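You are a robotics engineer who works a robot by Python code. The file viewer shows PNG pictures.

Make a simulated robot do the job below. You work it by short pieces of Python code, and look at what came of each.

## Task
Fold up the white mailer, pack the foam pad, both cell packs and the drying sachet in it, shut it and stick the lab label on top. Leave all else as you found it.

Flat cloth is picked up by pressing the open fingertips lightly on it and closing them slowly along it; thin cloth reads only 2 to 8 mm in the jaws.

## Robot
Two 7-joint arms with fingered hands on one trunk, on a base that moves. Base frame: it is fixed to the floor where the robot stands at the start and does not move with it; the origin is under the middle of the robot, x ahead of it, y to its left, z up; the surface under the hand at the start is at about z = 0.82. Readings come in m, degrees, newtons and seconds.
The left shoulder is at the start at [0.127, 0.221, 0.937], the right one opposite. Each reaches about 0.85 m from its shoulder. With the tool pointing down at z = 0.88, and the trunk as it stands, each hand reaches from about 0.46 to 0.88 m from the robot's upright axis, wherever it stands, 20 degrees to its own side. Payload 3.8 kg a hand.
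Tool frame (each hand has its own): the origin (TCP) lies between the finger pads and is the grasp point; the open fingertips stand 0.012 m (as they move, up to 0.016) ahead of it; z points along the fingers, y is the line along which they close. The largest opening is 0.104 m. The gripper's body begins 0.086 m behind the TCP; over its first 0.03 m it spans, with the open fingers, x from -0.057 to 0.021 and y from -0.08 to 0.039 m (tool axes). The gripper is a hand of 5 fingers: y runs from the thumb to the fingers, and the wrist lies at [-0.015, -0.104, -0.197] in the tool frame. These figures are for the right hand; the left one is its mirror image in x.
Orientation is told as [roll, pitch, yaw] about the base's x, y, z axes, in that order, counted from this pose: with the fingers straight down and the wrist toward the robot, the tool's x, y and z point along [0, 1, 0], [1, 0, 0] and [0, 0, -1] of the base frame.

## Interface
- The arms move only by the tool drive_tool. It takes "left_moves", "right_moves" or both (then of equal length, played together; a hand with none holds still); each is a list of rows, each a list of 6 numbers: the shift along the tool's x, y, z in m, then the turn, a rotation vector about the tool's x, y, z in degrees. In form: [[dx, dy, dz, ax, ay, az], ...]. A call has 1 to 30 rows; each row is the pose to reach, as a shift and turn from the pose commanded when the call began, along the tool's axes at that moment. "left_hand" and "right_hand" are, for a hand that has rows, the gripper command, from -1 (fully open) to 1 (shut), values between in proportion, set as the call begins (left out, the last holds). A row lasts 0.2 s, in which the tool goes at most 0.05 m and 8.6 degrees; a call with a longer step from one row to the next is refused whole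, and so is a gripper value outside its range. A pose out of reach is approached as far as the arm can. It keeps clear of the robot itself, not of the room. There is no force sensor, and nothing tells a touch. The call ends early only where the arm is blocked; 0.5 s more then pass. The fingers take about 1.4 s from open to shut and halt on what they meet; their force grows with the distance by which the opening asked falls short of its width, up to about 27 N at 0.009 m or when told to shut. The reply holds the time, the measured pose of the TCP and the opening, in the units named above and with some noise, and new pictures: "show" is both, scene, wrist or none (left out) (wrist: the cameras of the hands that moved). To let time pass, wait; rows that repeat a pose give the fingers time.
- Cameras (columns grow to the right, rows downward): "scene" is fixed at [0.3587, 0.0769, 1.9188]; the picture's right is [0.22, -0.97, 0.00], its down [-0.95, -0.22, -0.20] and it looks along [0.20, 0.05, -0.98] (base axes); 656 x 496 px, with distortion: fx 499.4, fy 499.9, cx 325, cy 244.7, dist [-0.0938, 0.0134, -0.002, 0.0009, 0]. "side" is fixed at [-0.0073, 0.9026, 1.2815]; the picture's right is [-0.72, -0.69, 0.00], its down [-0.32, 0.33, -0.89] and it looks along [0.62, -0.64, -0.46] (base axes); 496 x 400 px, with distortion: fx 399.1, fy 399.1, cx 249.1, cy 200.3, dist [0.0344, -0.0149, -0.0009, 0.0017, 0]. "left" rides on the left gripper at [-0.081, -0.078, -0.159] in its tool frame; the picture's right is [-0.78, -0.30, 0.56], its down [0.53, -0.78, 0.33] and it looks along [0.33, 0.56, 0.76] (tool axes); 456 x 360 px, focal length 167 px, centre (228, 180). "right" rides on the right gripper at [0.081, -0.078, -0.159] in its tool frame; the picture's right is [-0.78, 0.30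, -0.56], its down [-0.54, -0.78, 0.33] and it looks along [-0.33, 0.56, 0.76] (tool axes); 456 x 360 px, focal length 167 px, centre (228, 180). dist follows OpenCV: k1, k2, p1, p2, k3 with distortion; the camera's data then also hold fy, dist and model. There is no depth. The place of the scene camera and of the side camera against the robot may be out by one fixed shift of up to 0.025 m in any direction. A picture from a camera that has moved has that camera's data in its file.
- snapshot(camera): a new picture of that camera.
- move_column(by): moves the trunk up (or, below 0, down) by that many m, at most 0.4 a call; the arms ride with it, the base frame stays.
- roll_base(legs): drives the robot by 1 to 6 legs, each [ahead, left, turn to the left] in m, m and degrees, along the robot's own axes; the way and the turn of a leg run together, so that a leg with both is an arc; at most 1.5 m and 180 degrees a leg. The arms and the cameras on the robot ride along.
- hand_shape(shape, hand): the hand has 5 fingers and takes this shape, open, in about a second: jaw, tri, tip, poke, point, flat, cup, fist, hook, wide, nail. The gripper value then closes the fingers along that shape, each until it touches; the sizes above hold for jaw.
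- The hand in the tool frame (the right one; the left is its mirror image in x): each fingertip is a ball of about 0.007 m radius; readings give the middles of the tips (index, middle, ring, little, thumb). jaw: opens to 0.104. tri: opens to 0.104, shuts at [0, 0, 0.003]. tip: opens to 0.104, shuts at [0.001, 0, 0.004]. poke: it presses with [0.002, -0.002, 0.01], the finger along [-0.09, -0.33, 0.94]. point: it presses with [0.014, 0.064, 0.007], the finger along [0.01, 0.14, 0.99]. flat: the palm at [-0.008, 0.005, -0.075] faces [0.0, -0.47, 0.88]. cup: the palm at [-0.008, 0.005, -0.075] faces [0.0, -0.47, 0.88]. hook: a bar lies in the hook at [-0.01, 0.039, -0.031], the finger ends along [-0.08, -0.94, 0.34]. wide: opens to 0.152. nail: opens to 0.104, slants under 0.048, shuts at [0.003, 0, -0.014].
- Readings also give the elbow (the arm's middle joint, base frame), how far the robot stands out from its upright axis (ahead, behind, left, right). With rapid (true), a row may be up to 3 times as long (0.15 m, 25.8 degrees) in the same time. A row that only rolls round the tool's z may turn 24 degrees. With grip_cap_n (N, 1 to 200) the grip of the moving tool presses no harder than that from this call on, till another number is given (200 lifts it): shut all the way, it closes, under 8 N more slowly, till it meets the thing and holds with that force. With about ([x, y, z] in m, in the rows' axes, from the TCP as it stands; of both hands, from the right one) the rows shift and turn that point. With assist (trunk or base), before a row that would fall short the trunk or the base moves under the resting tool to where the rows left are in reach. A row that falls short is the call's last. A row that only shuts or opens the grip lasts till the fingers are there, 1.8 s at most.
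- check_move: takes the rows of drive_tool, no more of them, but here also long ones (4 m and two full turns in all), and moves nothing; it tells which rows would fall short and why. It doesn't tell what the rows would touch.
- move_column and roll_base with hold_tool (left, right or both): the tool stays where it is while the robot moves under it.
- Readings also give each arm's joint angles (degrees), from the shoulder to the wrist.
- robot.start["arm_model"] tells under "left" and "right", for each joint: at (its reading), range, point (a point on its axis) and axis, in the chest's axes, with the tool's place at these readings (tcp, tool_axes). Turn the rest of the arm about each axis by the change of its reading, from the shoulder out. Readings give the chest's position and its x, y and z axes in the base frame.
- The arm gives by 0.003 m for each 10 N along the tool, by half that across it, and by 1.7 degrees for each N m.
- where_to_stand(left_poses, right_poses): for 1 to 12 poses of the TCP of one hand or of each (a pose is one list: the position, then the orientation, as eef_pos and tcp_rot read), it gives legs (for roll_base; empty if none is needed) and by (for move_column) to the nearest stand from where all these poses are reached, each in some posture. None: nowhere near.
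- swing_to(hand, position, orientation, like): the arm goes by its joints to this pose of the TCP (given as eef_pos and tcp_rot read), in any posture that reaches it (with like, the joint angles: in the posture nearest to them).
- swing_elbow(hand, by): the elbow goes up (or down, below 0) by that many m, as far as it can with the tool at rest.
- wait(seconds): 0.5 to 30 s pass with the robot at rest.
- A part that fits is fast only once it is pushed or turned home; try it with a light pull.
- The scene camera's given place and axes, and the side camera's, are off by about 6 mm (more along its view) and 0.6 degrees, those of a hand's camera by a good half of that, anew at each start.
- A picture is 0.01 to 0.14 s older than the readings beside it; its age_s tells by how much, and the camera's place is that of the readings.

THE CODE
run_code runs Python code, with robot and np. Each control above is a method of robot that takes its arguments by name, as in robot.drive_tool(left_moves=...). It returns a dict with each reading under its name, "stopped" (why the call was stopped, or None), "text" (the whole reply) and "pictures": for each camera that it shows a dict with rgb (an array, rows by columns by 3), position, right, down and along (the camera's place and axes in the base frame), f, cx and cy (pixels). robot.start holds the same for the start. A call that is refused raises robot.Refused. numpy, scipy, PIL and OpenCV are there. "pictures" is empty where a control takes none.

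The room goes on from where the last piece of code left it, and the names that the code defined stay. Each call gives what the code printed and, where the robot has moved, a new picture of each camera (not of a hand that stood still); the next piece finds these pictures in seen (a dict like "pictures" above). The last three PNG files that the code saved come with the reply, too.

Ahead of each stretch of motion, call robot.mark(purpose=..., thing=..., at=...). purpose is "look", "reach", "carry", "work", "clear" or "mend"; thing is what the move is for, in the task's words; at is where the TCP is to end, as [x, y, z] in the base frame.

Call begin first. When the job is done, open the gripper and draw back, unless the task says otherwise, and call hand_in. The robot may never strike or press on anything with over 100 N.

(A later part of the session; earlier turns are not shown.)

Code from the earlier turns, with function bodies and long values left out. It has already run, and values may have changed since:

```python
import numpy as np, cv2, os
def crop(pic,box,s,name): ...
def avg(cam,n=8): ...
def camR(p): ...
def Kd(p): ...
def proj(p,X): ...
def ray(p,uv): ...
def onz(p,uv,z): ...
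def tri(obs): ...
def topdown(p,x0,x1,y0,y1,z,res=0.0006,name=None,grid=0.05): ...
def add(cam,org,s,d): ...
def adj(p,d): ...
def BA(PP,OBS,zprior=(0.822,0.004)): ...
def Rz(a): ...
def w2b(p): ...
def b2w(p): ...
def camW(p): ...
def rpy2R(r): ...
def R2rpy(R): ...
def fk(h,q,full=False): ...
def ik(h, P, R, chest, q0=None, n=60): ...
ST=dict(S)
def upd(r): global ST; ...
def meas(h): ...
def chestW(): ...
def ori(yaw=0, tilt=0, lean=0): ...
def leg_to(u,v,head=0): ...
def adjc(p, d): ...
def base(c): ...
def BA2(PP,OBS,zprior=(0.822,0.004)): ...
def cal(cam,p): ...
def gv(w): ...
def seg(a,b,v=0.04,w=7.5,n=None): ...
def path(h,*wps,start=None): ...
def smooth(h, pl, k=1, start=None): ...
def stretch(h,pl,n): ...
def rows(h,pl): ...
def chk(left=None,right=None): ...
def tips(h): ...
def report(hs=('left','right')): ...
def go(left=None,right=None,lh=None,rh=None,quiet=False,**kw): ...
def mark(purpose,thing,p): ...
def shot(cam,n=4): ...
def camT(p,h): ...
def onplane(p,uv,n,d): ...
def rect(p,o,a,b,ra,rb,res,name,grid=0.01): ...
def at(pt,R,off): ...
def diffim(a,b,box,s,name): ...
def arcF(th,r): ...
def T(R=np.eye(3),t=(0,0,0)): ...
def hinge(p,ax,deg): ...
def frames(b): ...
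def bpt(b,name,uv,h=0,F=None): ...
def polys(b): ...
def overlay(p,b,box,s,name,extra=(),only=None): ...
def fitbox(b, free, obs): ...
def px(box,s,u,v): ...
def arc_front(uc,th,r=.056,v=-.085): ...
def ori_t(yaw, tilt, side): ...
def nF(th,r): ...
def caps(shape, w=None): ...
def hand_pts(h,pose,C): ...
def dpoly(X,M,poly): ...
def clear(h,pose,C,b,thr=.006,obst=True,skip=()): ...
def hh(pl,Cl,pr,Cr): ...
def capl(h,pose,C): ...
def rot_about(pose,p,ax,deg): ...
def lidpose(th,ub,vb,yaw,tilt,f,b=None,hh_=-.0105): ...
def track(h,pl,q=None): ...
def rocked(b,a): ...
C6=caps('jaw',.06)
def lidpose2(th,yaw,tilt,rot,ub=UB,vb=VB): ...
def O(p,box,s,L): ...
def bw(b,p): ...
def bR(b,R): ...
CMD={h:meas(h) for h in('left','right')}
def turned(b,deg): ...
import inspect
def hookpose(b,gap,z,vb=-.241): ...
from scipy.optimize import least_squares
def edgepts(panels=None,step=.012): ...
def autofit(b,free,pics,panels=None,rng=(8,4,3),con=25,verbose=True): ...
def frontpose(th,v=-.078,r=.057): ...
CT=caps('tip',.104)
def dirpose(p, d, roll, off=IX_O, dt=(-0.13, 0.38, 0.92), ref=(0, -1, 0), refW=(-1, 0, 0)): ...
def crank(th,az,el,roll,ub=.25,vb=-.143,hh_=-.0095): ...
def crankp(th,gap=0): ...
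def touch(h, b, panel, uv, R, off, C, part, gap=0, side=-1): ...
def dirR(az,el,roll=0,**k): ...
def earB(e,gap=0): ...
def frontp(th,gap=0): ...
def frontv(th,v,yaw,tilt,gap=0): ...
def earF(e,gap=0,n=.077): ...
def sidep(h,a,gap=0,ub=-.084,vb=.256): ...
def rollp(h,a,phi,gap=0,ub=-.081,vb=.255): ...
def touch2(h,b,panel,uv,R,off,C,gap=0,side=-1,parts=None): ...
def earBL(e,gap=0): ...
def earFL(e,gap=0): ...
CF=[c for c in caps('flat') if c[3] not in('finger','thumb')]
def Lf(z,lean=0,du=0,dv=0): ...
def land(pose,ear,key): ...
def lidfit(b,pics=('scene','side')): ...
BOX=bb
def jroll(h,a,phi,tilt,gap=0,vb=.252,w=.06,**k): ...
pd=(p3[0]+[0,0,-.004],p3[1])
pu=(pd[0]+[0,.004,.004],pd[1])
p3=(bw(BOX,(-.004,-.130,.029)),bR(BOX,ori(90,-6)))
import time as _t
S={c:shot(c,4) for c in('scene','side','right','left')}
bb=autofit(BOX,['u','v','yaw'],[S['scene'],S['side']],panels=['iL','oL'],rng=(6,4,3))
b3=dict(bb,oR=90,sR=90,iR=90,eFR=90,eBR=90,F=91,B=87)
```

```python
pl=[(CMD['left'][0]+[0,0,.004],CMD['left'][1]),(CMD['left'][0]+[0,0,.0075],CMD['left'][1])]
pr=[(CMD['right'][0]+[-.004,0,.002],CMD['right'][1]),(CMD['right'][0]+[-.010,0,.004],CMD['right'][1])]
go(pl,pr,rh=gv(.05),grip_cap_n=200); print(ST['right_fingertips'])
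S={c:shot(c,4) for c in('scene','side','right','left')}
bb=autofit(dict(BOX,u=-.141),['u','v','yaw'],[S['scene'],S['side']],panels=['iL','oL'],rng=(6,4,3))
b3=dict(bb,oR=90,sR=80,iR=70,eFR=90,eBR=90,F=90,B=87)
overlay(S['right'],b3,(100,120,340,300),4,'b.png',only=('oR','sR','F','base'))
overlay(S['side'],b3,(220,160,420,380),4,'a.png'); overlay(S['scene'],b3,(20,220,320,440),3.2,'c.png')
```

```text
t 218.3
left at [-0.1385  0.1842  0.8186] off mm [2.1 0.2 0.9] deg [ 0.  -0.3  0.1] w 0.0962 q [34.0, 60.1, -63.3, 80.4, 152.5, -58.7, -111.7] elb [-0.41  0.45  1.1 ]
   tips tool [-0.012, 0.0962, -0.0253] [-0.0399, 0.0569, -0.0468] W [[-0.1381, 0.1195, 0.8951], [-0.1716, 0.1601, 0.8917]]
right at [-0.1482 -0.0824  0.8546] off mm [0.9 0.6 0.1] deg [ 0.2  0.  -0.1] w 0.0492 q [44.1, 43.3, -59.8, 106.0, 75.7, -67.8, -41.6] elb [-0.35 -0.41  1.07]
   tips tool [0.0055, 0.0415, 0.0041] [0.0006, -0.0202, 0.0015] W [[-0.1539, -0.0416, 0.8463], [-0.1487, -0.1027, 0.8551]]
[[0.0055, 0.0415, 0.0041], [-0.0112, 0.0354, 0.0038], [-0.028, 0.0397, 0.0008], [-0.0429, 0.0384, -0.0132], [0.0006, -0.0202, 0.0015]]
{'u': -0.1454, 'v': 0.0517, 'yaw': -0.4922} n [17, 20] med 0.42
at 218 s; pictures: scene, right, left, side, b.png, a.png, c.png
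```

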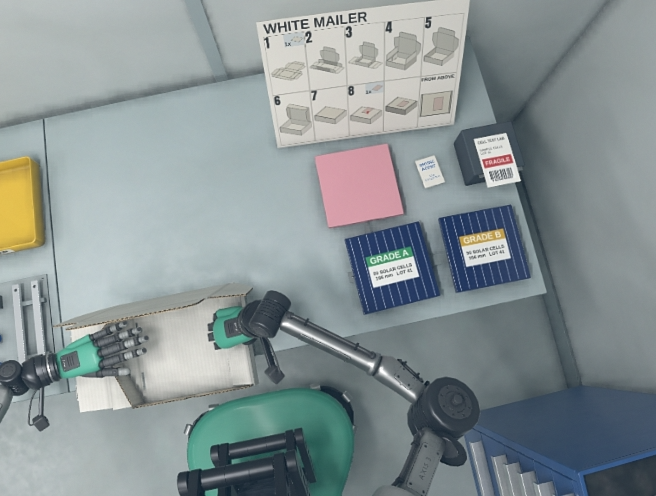

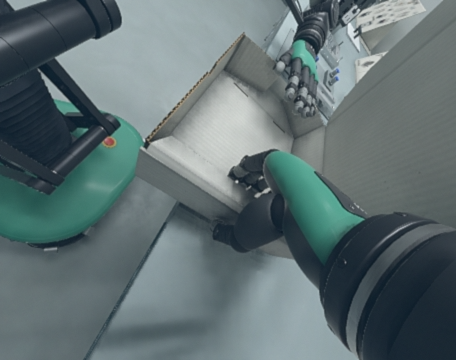

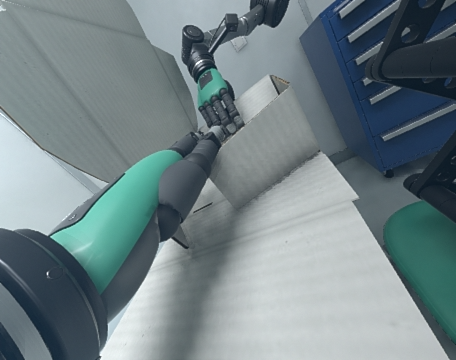

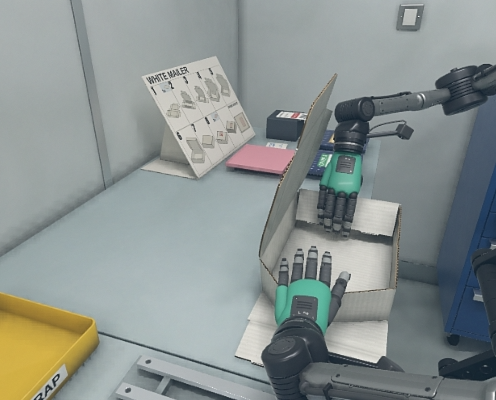

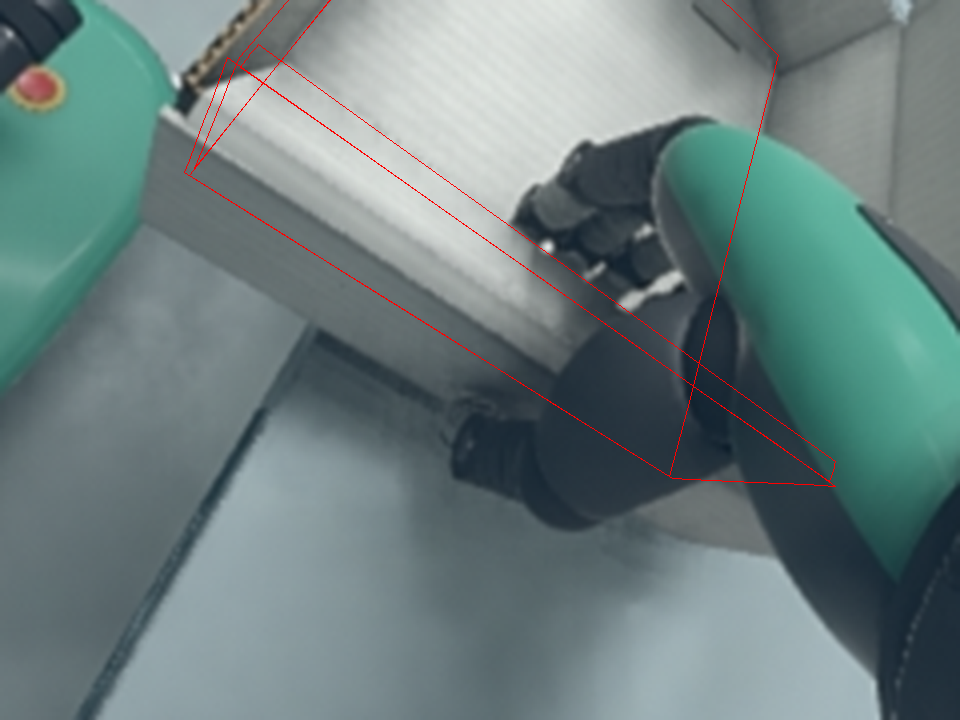

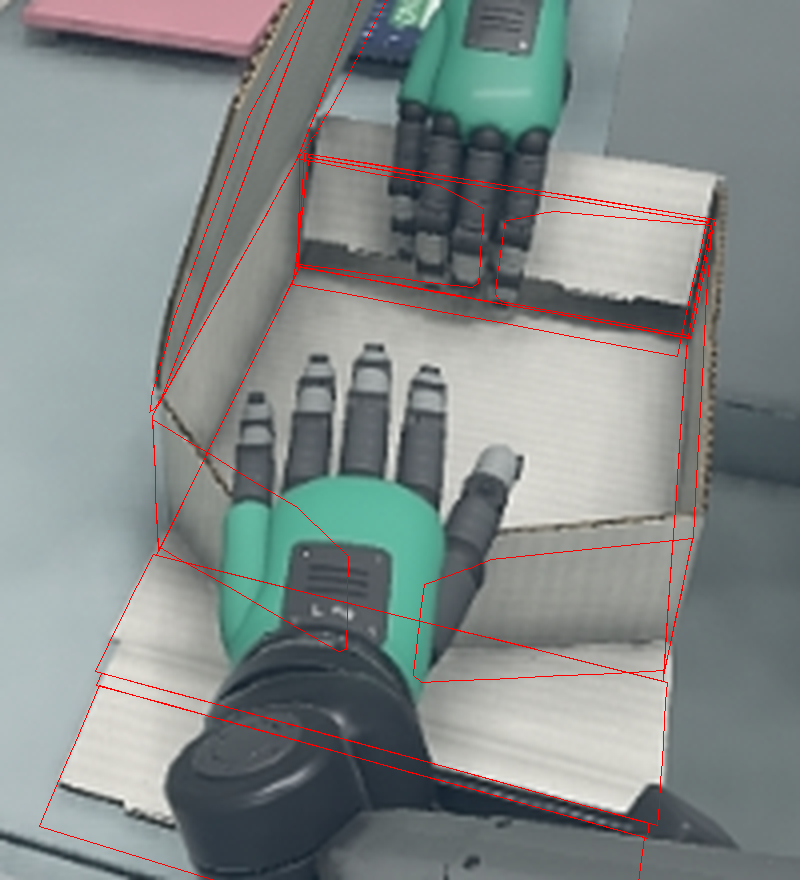

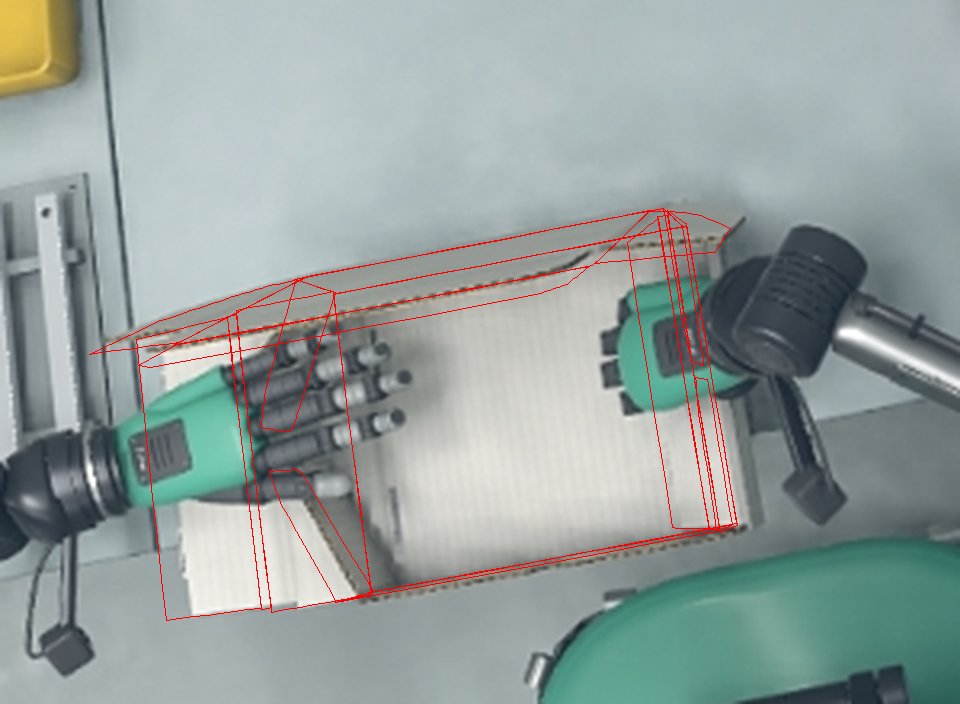

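```python
src=inspect.getsource(frames).replace("Rot.from_euler('y',-b['pitch'],degrees=True).as_matrix()","Rot.from_euler('y',-b['pitch'],degrees=True).as_matrix()@Rot.from_euler('x',b.get('roll',0),degrees=True).as_matrix()")
exec(src); BOX['roll']=0
obs=O(S['side'],(220,160),4,[('iL',(.096,.2685),(60,787)),('F',(-.17,.1225),(703,513)),('F',(-.17,-.1225),(722,178)),('B',(.171,.1225),(160,397)),('base',(-.1015,.125),(668,642))])
obs+=O(S['scene'],(20,220),3.2,[('iL',(-.096,.2685),(193,613)),('oR',(-.103,-.125),(762,523)),('oR',(-.103,-.195),(746,528)),('F',(-.17,.1225),(362,599))])
obs+=O(S['right'],(100,120),4,[('oR',(-.103,-.195),(165,108)),('oR',(-.103,-.125),(140,213)),('base',(.1015,.1235),(777,72))])
obs+=O(S['left'],(0,0),1,[('base',(-.103,.125),(321.5,152.5)),('oL',(-.103,.195),(359,199.5))])
def fitbox(b,free,obs):
    def mk(x): return dict(b,**{k:float(v) for k,v in zip(free,x)})
    def f(x):
        bb=mk(x); F=frames(bb); return np.concatenate([proj(p,bpt(bb,k,uv,0,F))[0]-px for p,k,uv,px in obs])
    s=least_squares(f,[b[k] for k in free],x_scale=[.001 if k in('u','v','z') else 1 for k in free]); print({k:round(float(v),4) for k,v in zip(free,s.x)},'res',s.fun.round(1)); return mk(s.x)
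bb=fitbox(dict(b3,roll=0),['u','v','yaw','z','pitch','roll','F','B','oR','oL'],obs)
overlay(S['right'],bb,(100,60,380,300),3.4,'b.png',only=('oR','sR','iR','F','base','B'))
overlay(S['side'],bb,(220,160,420,380),4,'a.png')
```

```text
{'u': -0.1441, 'v': 0.031, 'yaw': -0.9078, 'z': 0.8291, 'pitch': 0.4005, 'roll': -3.579, 'F': 87.0071, 'B': 86.9613, 'oR': 83.7436, 'oL': 1.0477} res [-1.5  0.1 -1.  -0.1  0.7  1.8  0.3 -1.8 -2.3  0.8  2.  -1.3  0.3 -0.7
  2.3 -0.1 -0.4  0.4  0.5 -0.7  2.1 -0.7 -0.4  3.2  2.3 -1.1  0.8 -1.4]
at 218 s; pictures: b.png, a.png
```

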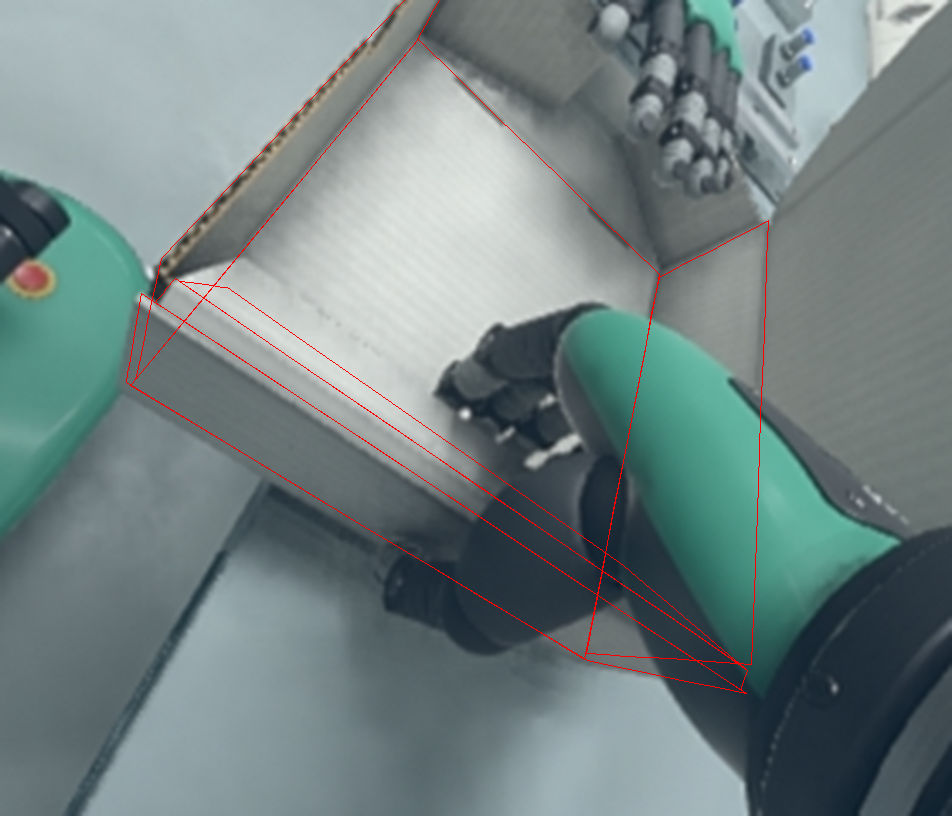

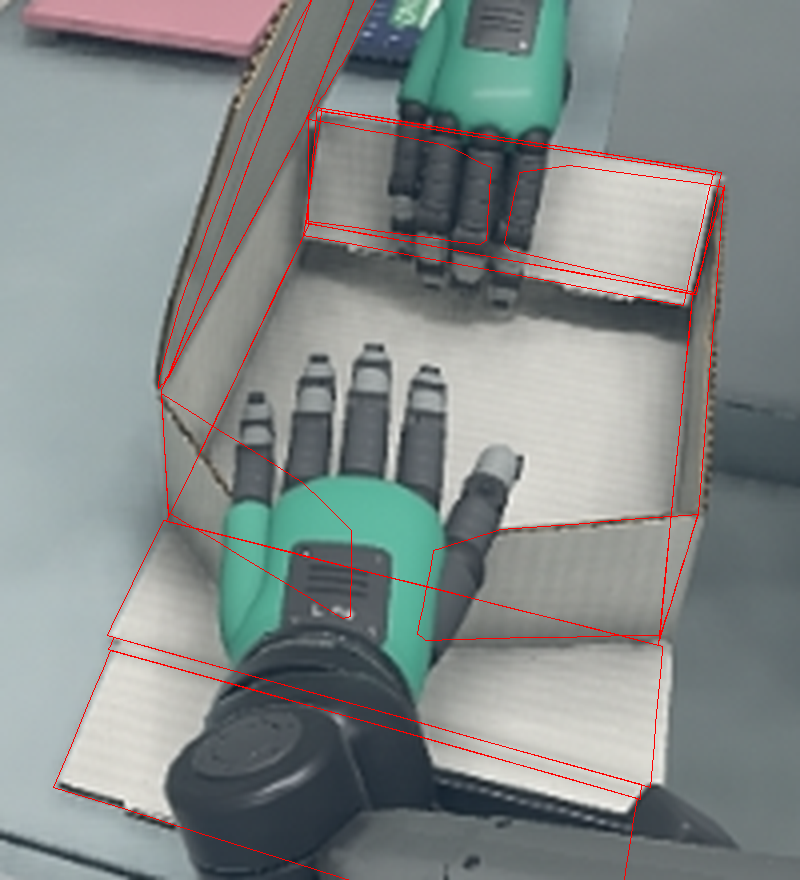

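```python
BOXt=dict(bb,sR=75,iR=65,eFL=62,eBL=62,lid=17)
BOX=dict(BOXt,roll=0,pitch=0,z=.8215,v=.029,oL=0)
C56=caps('tip',.056)
Rl=bR(BOX,ori(-25,0)); Lh=(bw(BOX,(-.006,.022,0))*[1,1,0]+[0,0,.8345],Rl)
print([(Lh[0]+Rl@np.array(t)).round(4) for t in[(0,-.035,.002),(0,.035,.004)]])
La=(Lh[0]+[-.01,.03,.10],bR(BOX,ori(-35,8)))
pl1=smooth('left',path('left',(CMD['left'][0]+[0,0,.045],CMD['left'][1]),La),1)
for p in pl1: print(p[0].round(3),clear('left',p,CF,BOXt,.012),hh(p,CF,meas('right'),C6))
pl2=path('left',(Lh[0]+[0,0,.018],Rl),(Lh[0]+[0,0,-.004],Rl,.008),start=La)
for p in [La]+pl2: print(p[0].round(3),clear('left',p,C56,BOXt,.015),hh(p,C56,meas('right'),C6))
print(clear('left',La,CT,BOXt,.02),hh(La,CT,meas('right'),C6))
IX56=np.array([-.001,.035,.004])
Rt=bR(BOX,ori(-12,-12)); Lt=at(bw(BOX,(-.04,-.1195,.078)),Rt,IX56)
p3=(bw(BOX,(.016,-.130,.036)),bR(BOX,ori(90,-3)))
print(clear('left',Lt,C56,dict(BOX,oR=90,sR=90,iR=90),.015),hh(Lt,C56,p3,caps('jaw',.02)),clear('right',p3,C6,BOX,.02))
chk(pl1+pl2+[(Lh[0]+[0,-.03,.1],Rl),Lt])
```

```text
[array([-0.1813,  0.0664,  0.8325]), array([-0.1183,  0.0358,  0.8305])]
[-0.141  0.184  0.84 ] {} (120, 'middle', 'middle')
[-0.141  0.181  0.859] {} (122, 'middle', 'middle')
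[-0.143  0.171  0.872] {} (116, 'middle', 'ring')
[-0.145  0.158  0.881] {} (107, 'middle', 'ring')
[-0.148  0.145  0.89 ] {} (98, 'index', 'middle')
[-0.15   0.133  0.899] {'little/lid': 10} (90, 'index', 'ring')
[-0.153  0.12   0.908] {'little/lid': 8} (83, 'index', 'palm')
[-0.155  0.107  0.917] {'ring/lid': 9, 'little/lid': 7} (73, 'index', 'palm')
[-0.157  0.094  0.926] {'ring/lid': 5, 'little/lid': 6} (66, 'index', 'palm')
[-0.16   0.081  0.934] {'ring/lid': 3, 'middle/lid': 8, 'little/lid': 6} (60, 'index', 'palm')
[-0.16   0.081  0.934] {} (79, 'index', 'middle')
[-0.156  0.071  0.907] {} (60, 'index', 'middle')
[-0.153  0.061  0.88 ] {} (45, 'index', 'ring')
[-0.15   0.051  0.852] {'thumb/base': 14, 'index/base': 12} (33, 'index', 'ring')
[-0.15   0.051  0.845] {'thumb/base': 7, 'index/base': 5, 'thumb/table': 14, 'index/table': 14} (33, 'index', 'ring')
[-0.15   0.051  0.838] {'thumb/base': 0, 'index/base': -2, 'thumb/table': 7, 'index/table': 7} (33, 'index', 'ring')
[-0.15   0.051  0.83 ] {'thumb/base': -8, 'index/base': -6, 'thumb/table': -1, 'index/table': 0} (33, 'index', 'middle')
{} (71, 'index', 'ring')
{'index/eFR': 5, 'index/oR': 2, 'index/sR': -1, 'index/iR': 0} (7, 'index', 'palm') {'palm/dR': 12, 'wrist/dR': -1, 'ring/iR': -8, 'middle/iR': -5, 'index/iR': -6, 'little/iR': -2}
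left every row is in reach
left fingertips at the last pose, as now bent (base frame): [[0.374, 0.225, 0.915], [0.378, 0.25, 0.907], [0.367, 0.269, 0.914], [0.342, 0.287, 0.93], [0.347, 0.191, 0.945]]
at 218 s; pictures: scene, side
```

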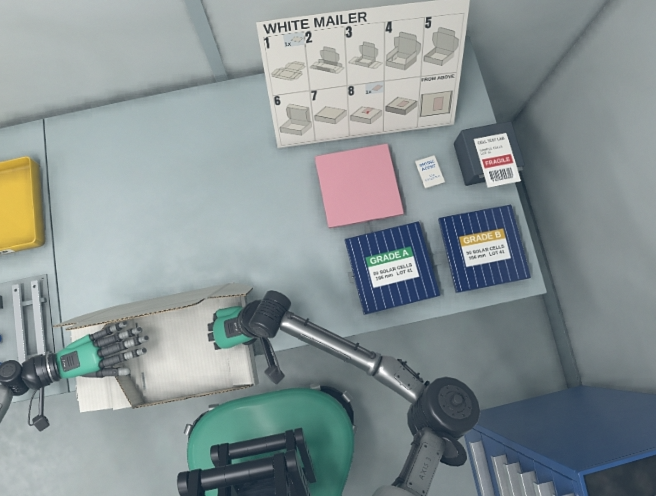

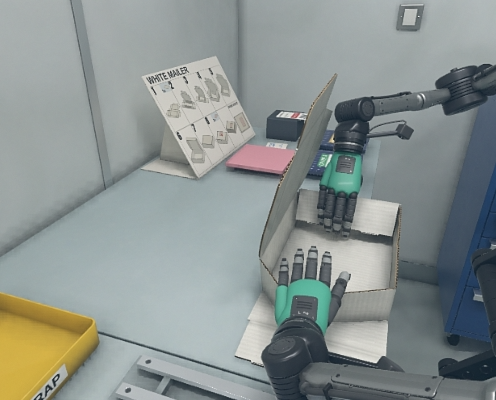

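```python
La=(Lh[0]+[-.022,.04,.098],bR(BOX,ori(-45,8)))
pl1=smooth('left',path('left',(CMD['left'][0]+[0,0,.04],CMD['left'][1]),La),1)
print([clear('left',p,CF,BOXt,.012) for p in pl1],clear('left',La,CT,BOXt,.02))
mark('mend','white mailer',Lh[0])
go(pl1,quiet=True)
upd(robot.hand_shape(shape='nail',hand='left')); report()
S={c:shot(c,4) for c in('scene','side','right','left')}
overlay(S['left'],BOXt,(0,0,456,360),2,'b.png')
overlay(S['side'],BOXt,(220,160,420,380),4,'a.png'); overlay(S['scene'],BOXt,(20,220,320,440),3.2,'c.png')
```

```text
[{}, {}, {}, {}, {}, {}, {}] {}
left at [-0.171   0.0921  0.9322] off mm [ 0.7  1.  -0.3] deg [-0.1 -0.4  0.1] w 0.0981 q [48.7, 70.7, -69.6, 136.7, 44.4, -43.0, 28.3] elb [-0.42  0.48  1.15]
   tips tool [-0.0002, 0.0576, 0.0033] [-0.0085, -0.0507, 0.0031] W [[-0.1311, 0.0507, 0.9372], [-0.2118, 0.1218, 0.9218]]
right at [-0.148  -0.0825  0.8549] off mm [1.  0.5 0.4] deg [-0.   0.1 -0.1] w 0.0489 q [44.1, 43.3, -59.9, 105.9, 75.6, -67.9, -41.5] elb [-0.35 -0.41  1.07]
   tips tool [0.0059, 0.0388, 0.0042] [0.0011, -0.0174, 0.0008] W [[-0.1542, -0.0444, 0.8467], [-0.1491, -0.0999, 0.8559]]
at 221 s; pictures: scene, left, side, b.png, a.png, c.png
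```

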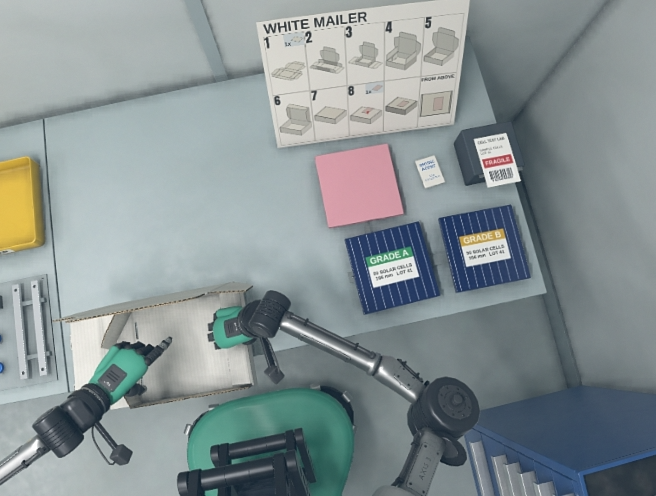

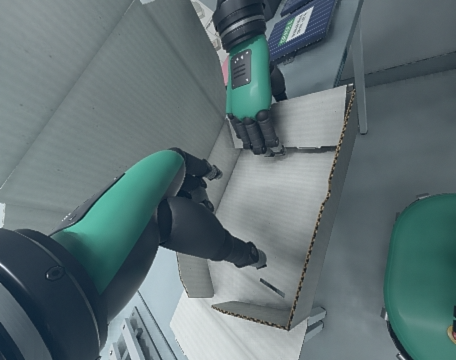

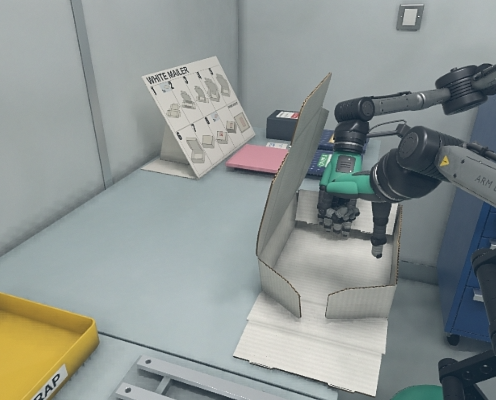

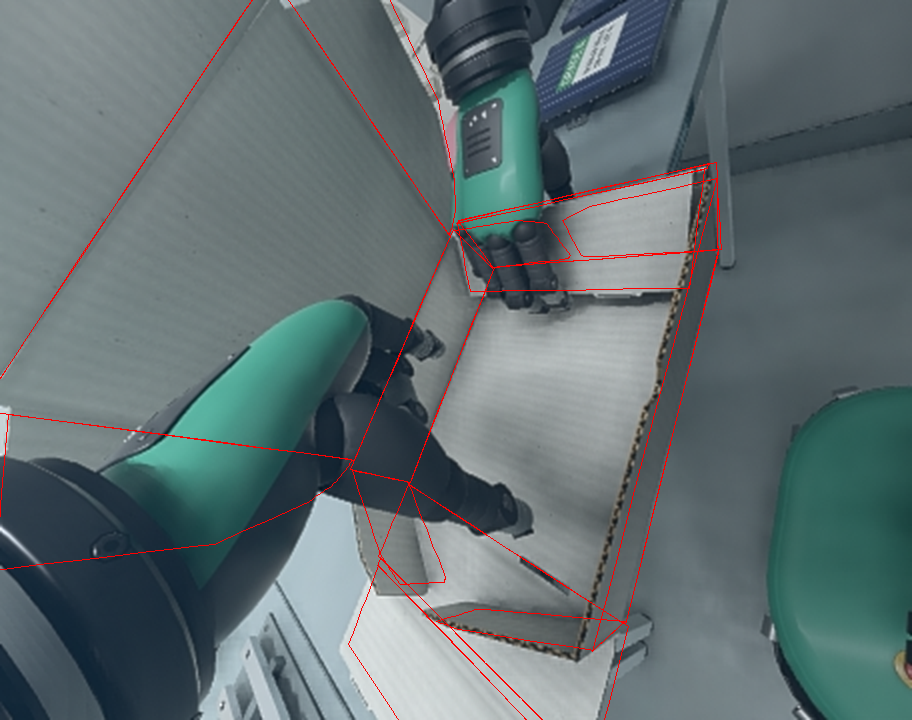

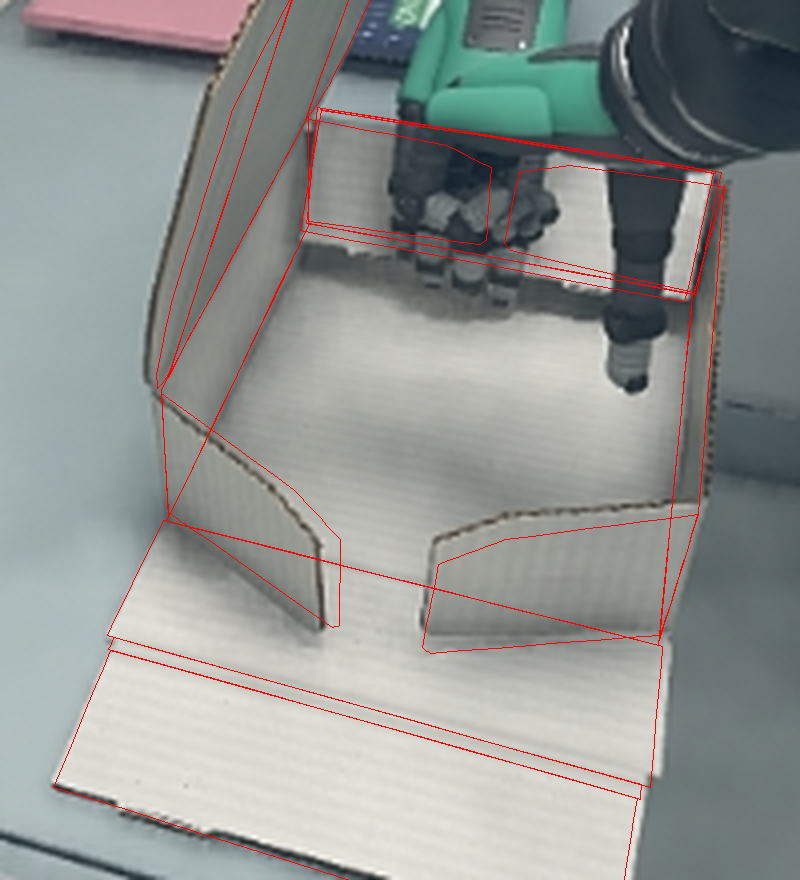

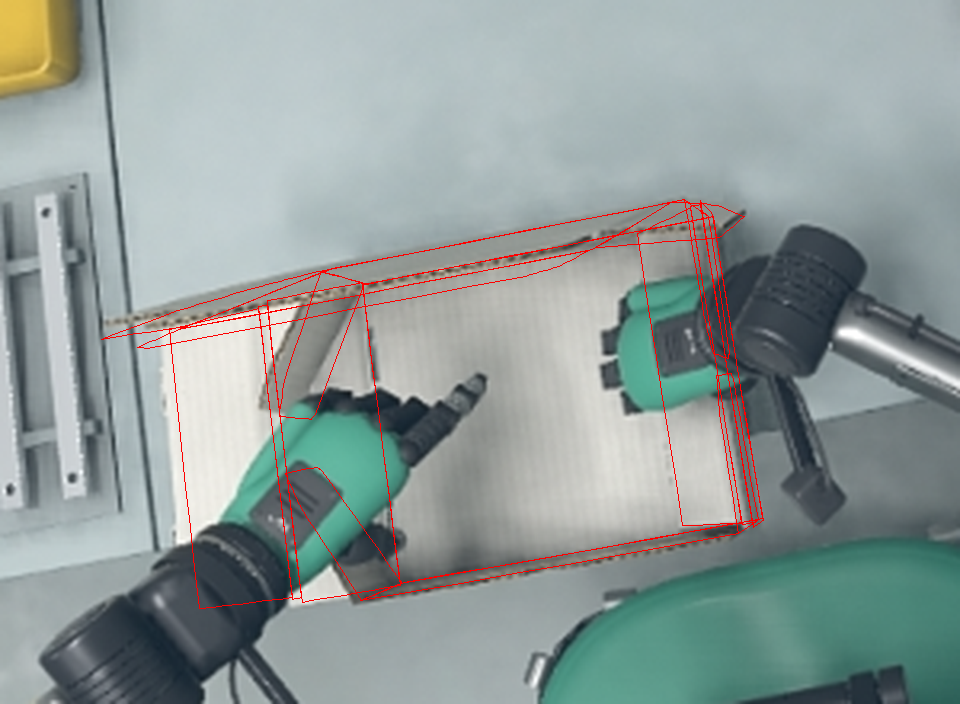

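```python
pl2=path('left',(Lh[0]+[0,0,.02],Rl),(Lh[0]+[0,0,-.0045],Rl,.009))
p2=(bw(BOX,(.018,-.122,.037)),bR(BOX,ori(90,-3)))
n=len(pl2); pr=[CMD['right']]*(n-1)+path('right',p2+(.012,))
print(len(pl2),p2[0]-CMD['right'][0],clear('right',p2,caps('jaw',.055),dict(BOX,oR=88,sR=75,iR=70),.015))
go(pl2,pr,lh=gv(.056),rh=gv(.056))
S={c:shot(c,4) for c in('scene','side','right','left')}
b3=dict(BOX,oR=86,sR=75,iR=68)
overlay(S['left'],b3,(150,40,400,300),3.6,'b.png')
overlay(S['side'],b3,(220,160,420,380),4,'a.png'); overlay(S['scene'],b3,(20,220,320,440),3.2,'c.png')
```

```text
6 [ 0.02103733 -0.01024512  0.004     ] {'palm/dR': 11, 'wrist/dR': -5, 'ring/iR': -4, 'middle/iR': -7, 'index/iR': -7, 'little/iR': 6}
t 223.3
left at [-0.1478  0.0507  0.8286] off mm [ 2.  -0.4 -1.4] deg [ 0.1 -0.3 -0.1] w 0.056 q [40.1, 47.1, -72.9, 120.8, 19.8, -61.5, 51.4] elb [-0.37  0.41  1.07]
   tips tool [0.0003, 0.0356, -0.0083] [0.0003, -0.0362, -0.009] W [[-0.1157, 0.0353, 0.837], [-0.1802, 0.0668, 0.8375]]
right at [-0.126  -0.0935  0.8581] off mm [ 2.  -0.2 -0.4] deg [ 0.1  0.1 -0.1] w 0.0569 q [43.9, 43.7, -57.4, 101.9, 80.1, -66.5, -46.4] elb [-0.35 -0.41  1.07]
   tips tool [0.0056, 0.0356, 0.0041] [-0.0002, -0.0367, 0.0035] W [[-0.131, -0.058, 0.8522], [-0.1265, -0.1303, 0.8565]]
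at 223 s; pictures: scene, right, left, side, b.png, a.png, c.png
```

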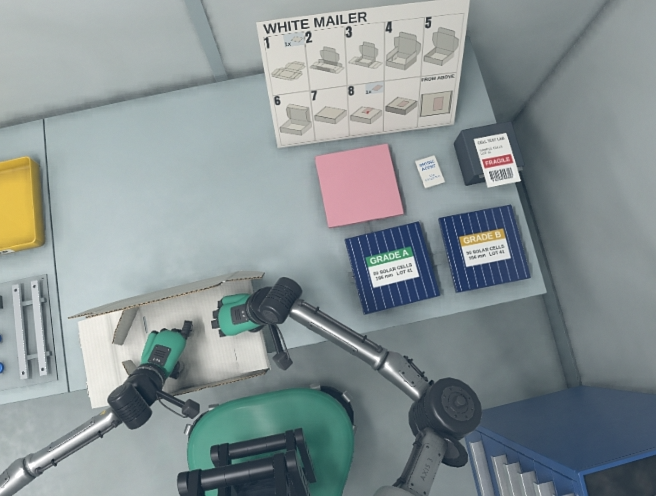

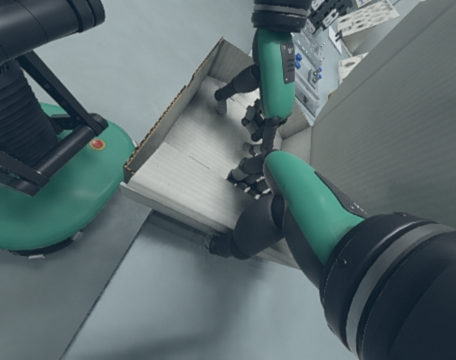

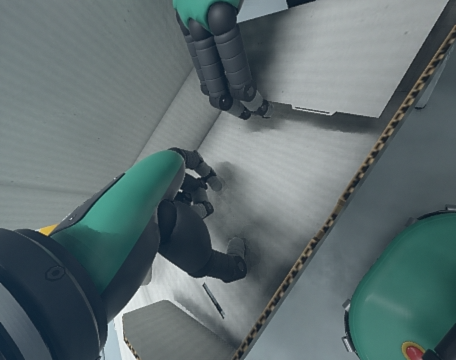

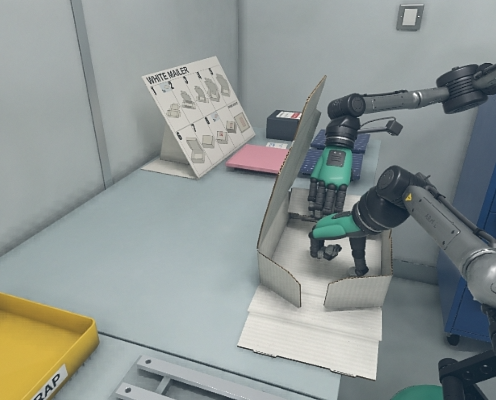

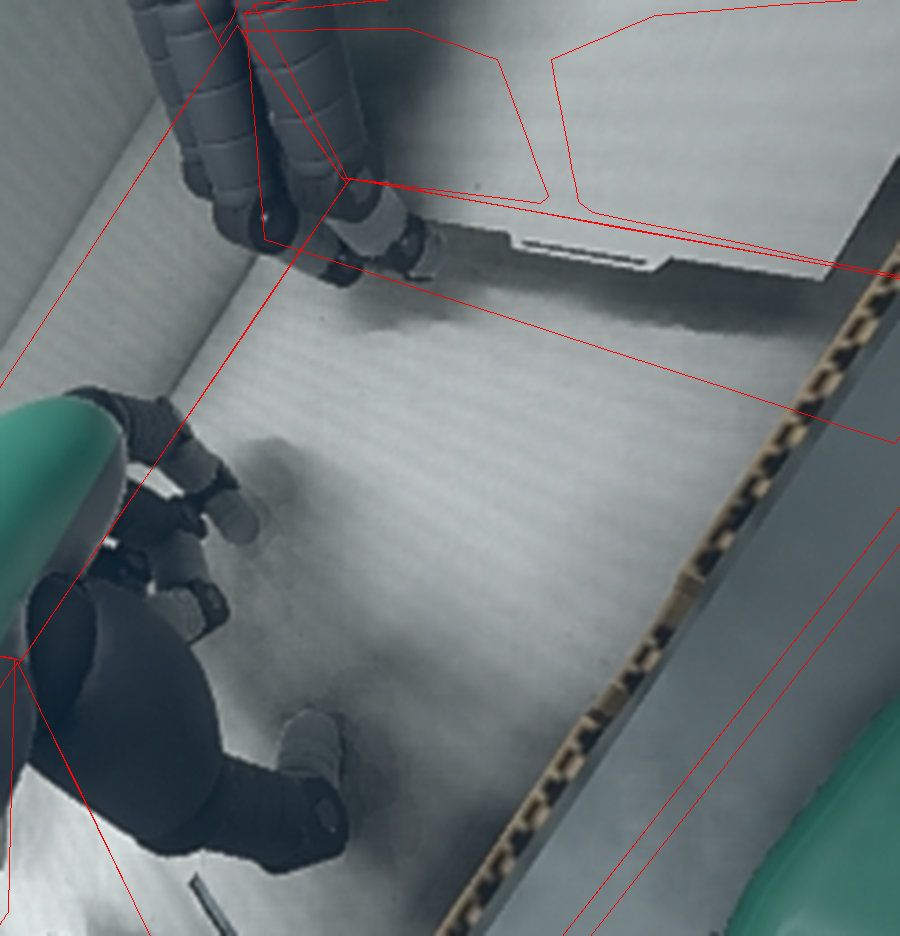

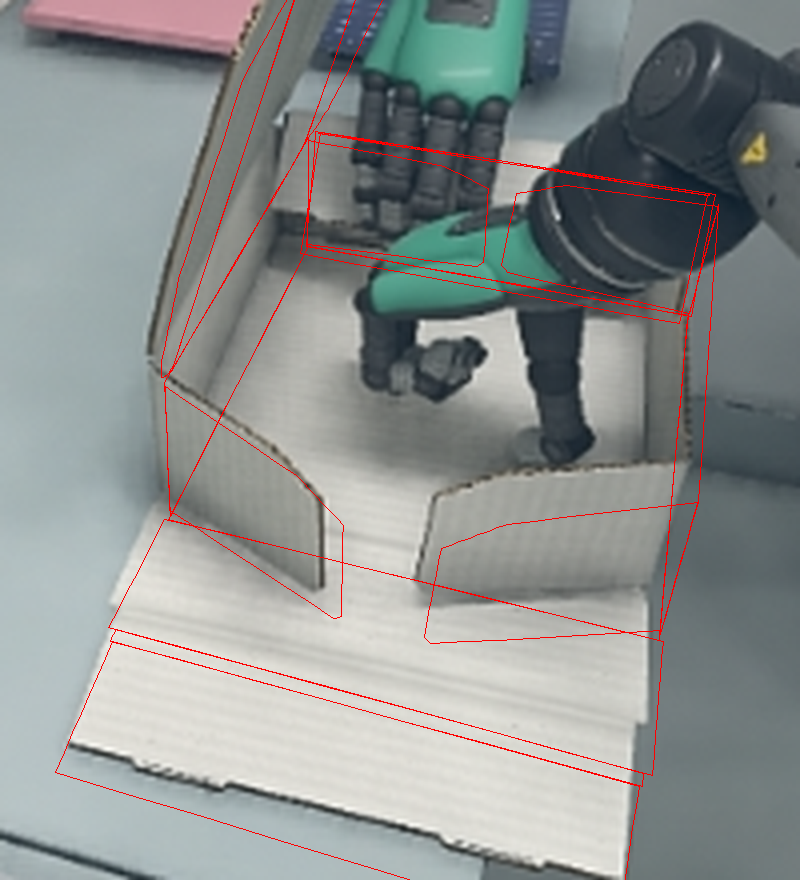

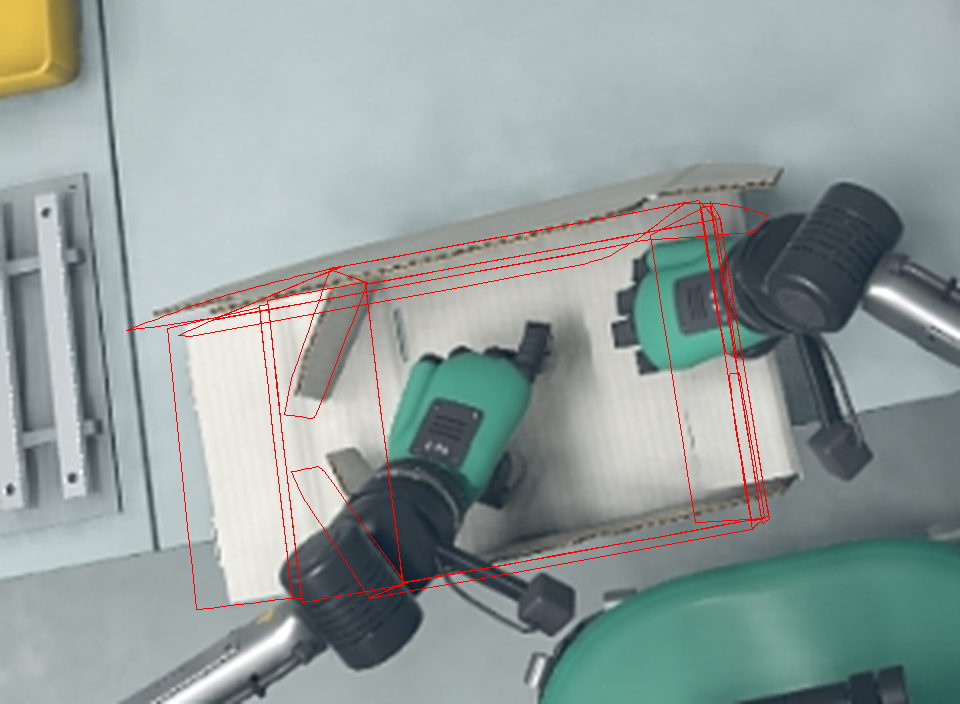

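```python
obs=O(S['side'],(220,160),4,[('iL',(.096,.2685),(68,744)),('F',(-.17,.1225),(692,460)),('B',(.171,.1225),(150,362)),('base',(-.1015,.125),(646,590)),('oL',(-.103,.195),(648,721)),('oL',(.103,.195),(110,601))])
obs+=O(S['scene'],(20,220),3.2,[('iL',(-.096,.2685),(231,601)),('oR',(-.103,-.195),(801,476)),('iL',(.096,.2685),(185,324))])
obs+=O(S['right'],(0,0),1,[('oR',(-.103,-.195),(121,184)),('F',(-.17,.1225),(222,38))])
obs+=O(S['left'],(150,40),3.6,[('iR',(-.096,-.2685),(824,280))])
bb=fitbox(dict(b3,v=.013,u=-.13,yaw=2),['u','v','yaw','z','pitch','roll','F','B','oR','iR'],obs)
overlay(S['left'],bb,(100,0,456,360),2.6,'b.png')
overlay(S['right'],bb,(100,20,380,300),3.2,'a.png')
print((np.linalg.inv(frames(bb)['base'])@np.c_[tips('right'),np.ones(5)].T).T[:,:3].round(4))
```

```text
{'u': -0.1293, 'v': 0.0098, 'yaw': 2.3171, 'z': 0.8201, 'pitch': -0.0946, 'roll': 0.4682, 'F': 83.5486, 'B': 84.4458, 'oR': 82.171, 'iR': 43.8496} res [ 0.6 -0.5 -0.7 -0.3  0.  -0.2 -1.1  1.  -0.9 -0.2  0.3  0.5  0.   0.8
  0.9  0.6  0.5  0.3  0.3 -0.1 -0.3 -0.8  0.  -0. ]
[[-0.0045 -0.0674  0.0326]
 [ 0.0126 -0.0683  0.0327]
 [ 0.0281 -0.0686  0.0367]
 [ 0.0429 -0.0677  0.0482]
 [-0.0029 -0.1398  0.0375]]
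at 223 s; pictures: b.png, a.png
```

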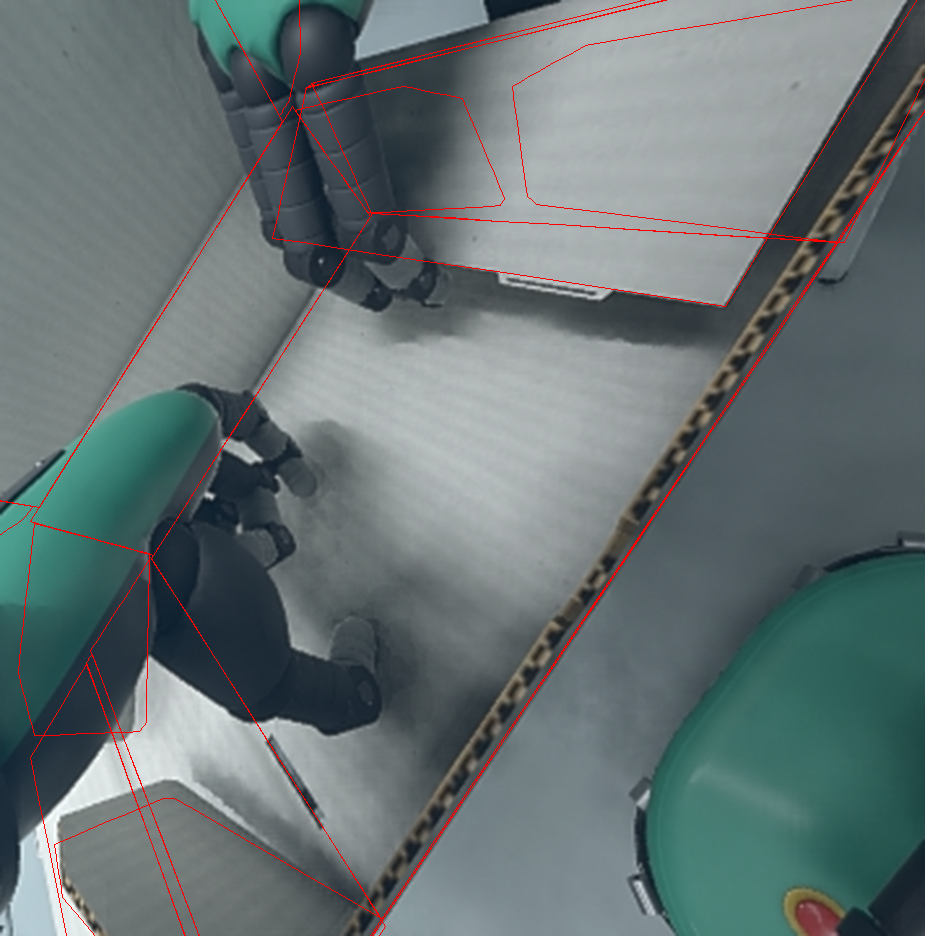

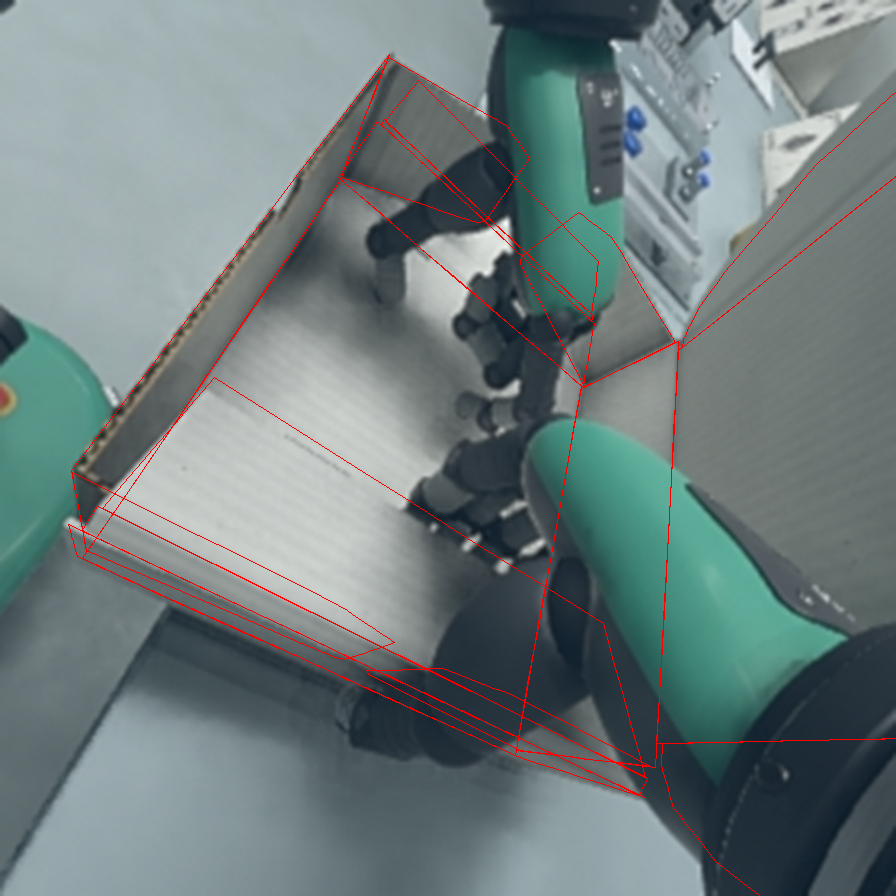

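```python
BOX=dict(bb,z=.8215,pitch=0,roll=0,eBL=62,eFL=60)
def jawat(h,th,tilt,w,ub=.004):
    # thumb tip at (v_b,z_b)=th
    s=1 if h=='left' else -1
    return at(bw(BOX,(ub,th[0],th[1])),bR(BOX,ori(-s*90,tilt)),np.array([0,-(w/2+.007),.003]))
def fing(h,pose,w):
    s=1 if h=='left' else -1
    return (np.linalg.inv(frames(BOX)['base'])@np.r_[pose[0]+pose[1]@np.array([.011*s,w/2+.007,.004]),1])[:3].round(4)
ST1=[((-.1385,.040),6,.084),((-.138,.041),14,.084),((-.1375,.042),22,.084),((-.137,.043),30,.084),((-.1365,.044),37,.084)]
ST2=[((-.1362,.046),37,.05)]
ST3=[((-.136,.048),29,.05),((-.136,.049),21,.05),((-.1365,.049),13,.05),((-.139,.048),5,.05),((-.145,.044),0,.05)]
for st,phi in((ST1,[110,103,97,97,97]),(ST2,[97]),(ST3,[97,105,115,124,133])):
    for s_,f in zip(st,phi):
        p=jawat('right',*s_); print(s_,p[0].round(3),fing('right',p,s_[2]),clear('right',p,caps('jaw',s_[2]),dict(BOX,oR=86,sR=f*.55,iR=f*.45),.008),hh(meas('left'),C56,p,caps('jaw',s_[2])))
chk(right=[jawat('right',*s_) for s_ in ST1+ST2+ST3])
```

```text
((-0.1385, 0.04), 6, 0.084) [-0.122 -0.08   0.87 ] [ 0.015  -0.0409  0.0492] {'thumb/eBR': 6, 'thumb/oR': 0, 'thumb/sR': 4} (32, 'index', 'middle')
((-0.138, 0.041), 14, 0.084) [-0.122 -0.081  0.877] [ 0.015  -0.0427  0.0637] {'thumb/eBR': 5, 'thumb/oR': 0, 'thumb/sR': 8, 'ring/iR': 7, 'middle/iR': 8, 'index/iR': 8} (40, 'index', 'middle')
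((-0.1375, 0.042), 22, 0.084) [-0.122 -0.083  0.885] [ 0.015  -0.0463  0.0778] {'thumb/eBR': 5, 'thumb/oR': -1, 'ring/iR': 6, 'middle/iR': 5, 'index/iR': 5} (48, 'index', 'middle')
((-0.137, 0.043), 30, 0.084) [-0.121 -0.086  0.892] [ 0.015  -0.0516  0.0911] {'thumb/eBR': 5, 'thumb/oR': -2} (54, 'palm', 'index')
((-0.1365, 0.044), 37, 0.084) [-0.121 -0.089  0.897] [ 0.015  -0.0576  0.1022] {'thumb/eBR': 4, 'thumb/oR': -2} (61, 'palm', 'index')
((-0.1362, 0.046), 37, 0.05) [-0.121 -0.102  0.889] [ 0.015  -0.0845  0.0837] {'thumb/eBR': 4, 'thumb/oR': -3, 'ring/iR': 6, 'middle/iR': 3, 'index/iR': 3} (86, 'index', 'middle')
((-0.136, 0.048), 29, 0.05) [-0.121 -0.099  0.888] [ 0.015  -0.0795  0.0782] {'thumb/eBR': 4, 'thumb/oR': -3, 'ring/iR': 1, 'middle/iR': -3, 'index/iR': -3} (78, 'palm', 'middle')
((-0.136, 0.049), 21, 0.05) [-0.121 -0.097  0.885] [ 0.015  -0.0759  0.071 ] {'thumb/eBR': 4, 'thumb/oR': -3, 'ring/iR': 1, 'middle/iR': -2, 'index/iR': -2} (70, 'palm', 'middle')
((-0.1365, 0.049), 13, 0.05) [-0.121 -0.096  0.881] [ 0.015  -0.0739  0.0624] {'thumb/eBR': 4, 'thumb/oR': -2, 'thumb/sR': 7, 'ring/iR': 2, 'middle/iR': -1, 'index/iR': -1} (63, 'palm', 'middle')
((-0.139, 0.048), 5, 0.05) [-0.121 -0.097  0.875] [ 0.015  -0.0752  0.0526] {'thumb/eBR': 7, 'thumb/oR': 0, 'thumb/sR': 7, 'ring/iR': 1, 'middle/iR': -2, 'index/iR': -2} (57, 'palm', 'middle')
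((-0.145, 0.044), 0, 0.05) [-0.121 -0.103  0.868] [ 0.015 -0.081  0.043] {'thumb/oR': 6, 'ring/iR': -2, 'middle/iR': -5, 'index/iR': -5} (57, 'index', 'middle')
right every row is in reach
right fingertips at the last pose, as now bent (base frame): [[0.351, 0.267, 0.865], [0.366, 0.276, 0.865], [0.38, 0.283, 0.868], [0.392, 0.292, 0.882], [0.389, 0.206, 0.866]]
at 223 s; pictures: scene, side
```

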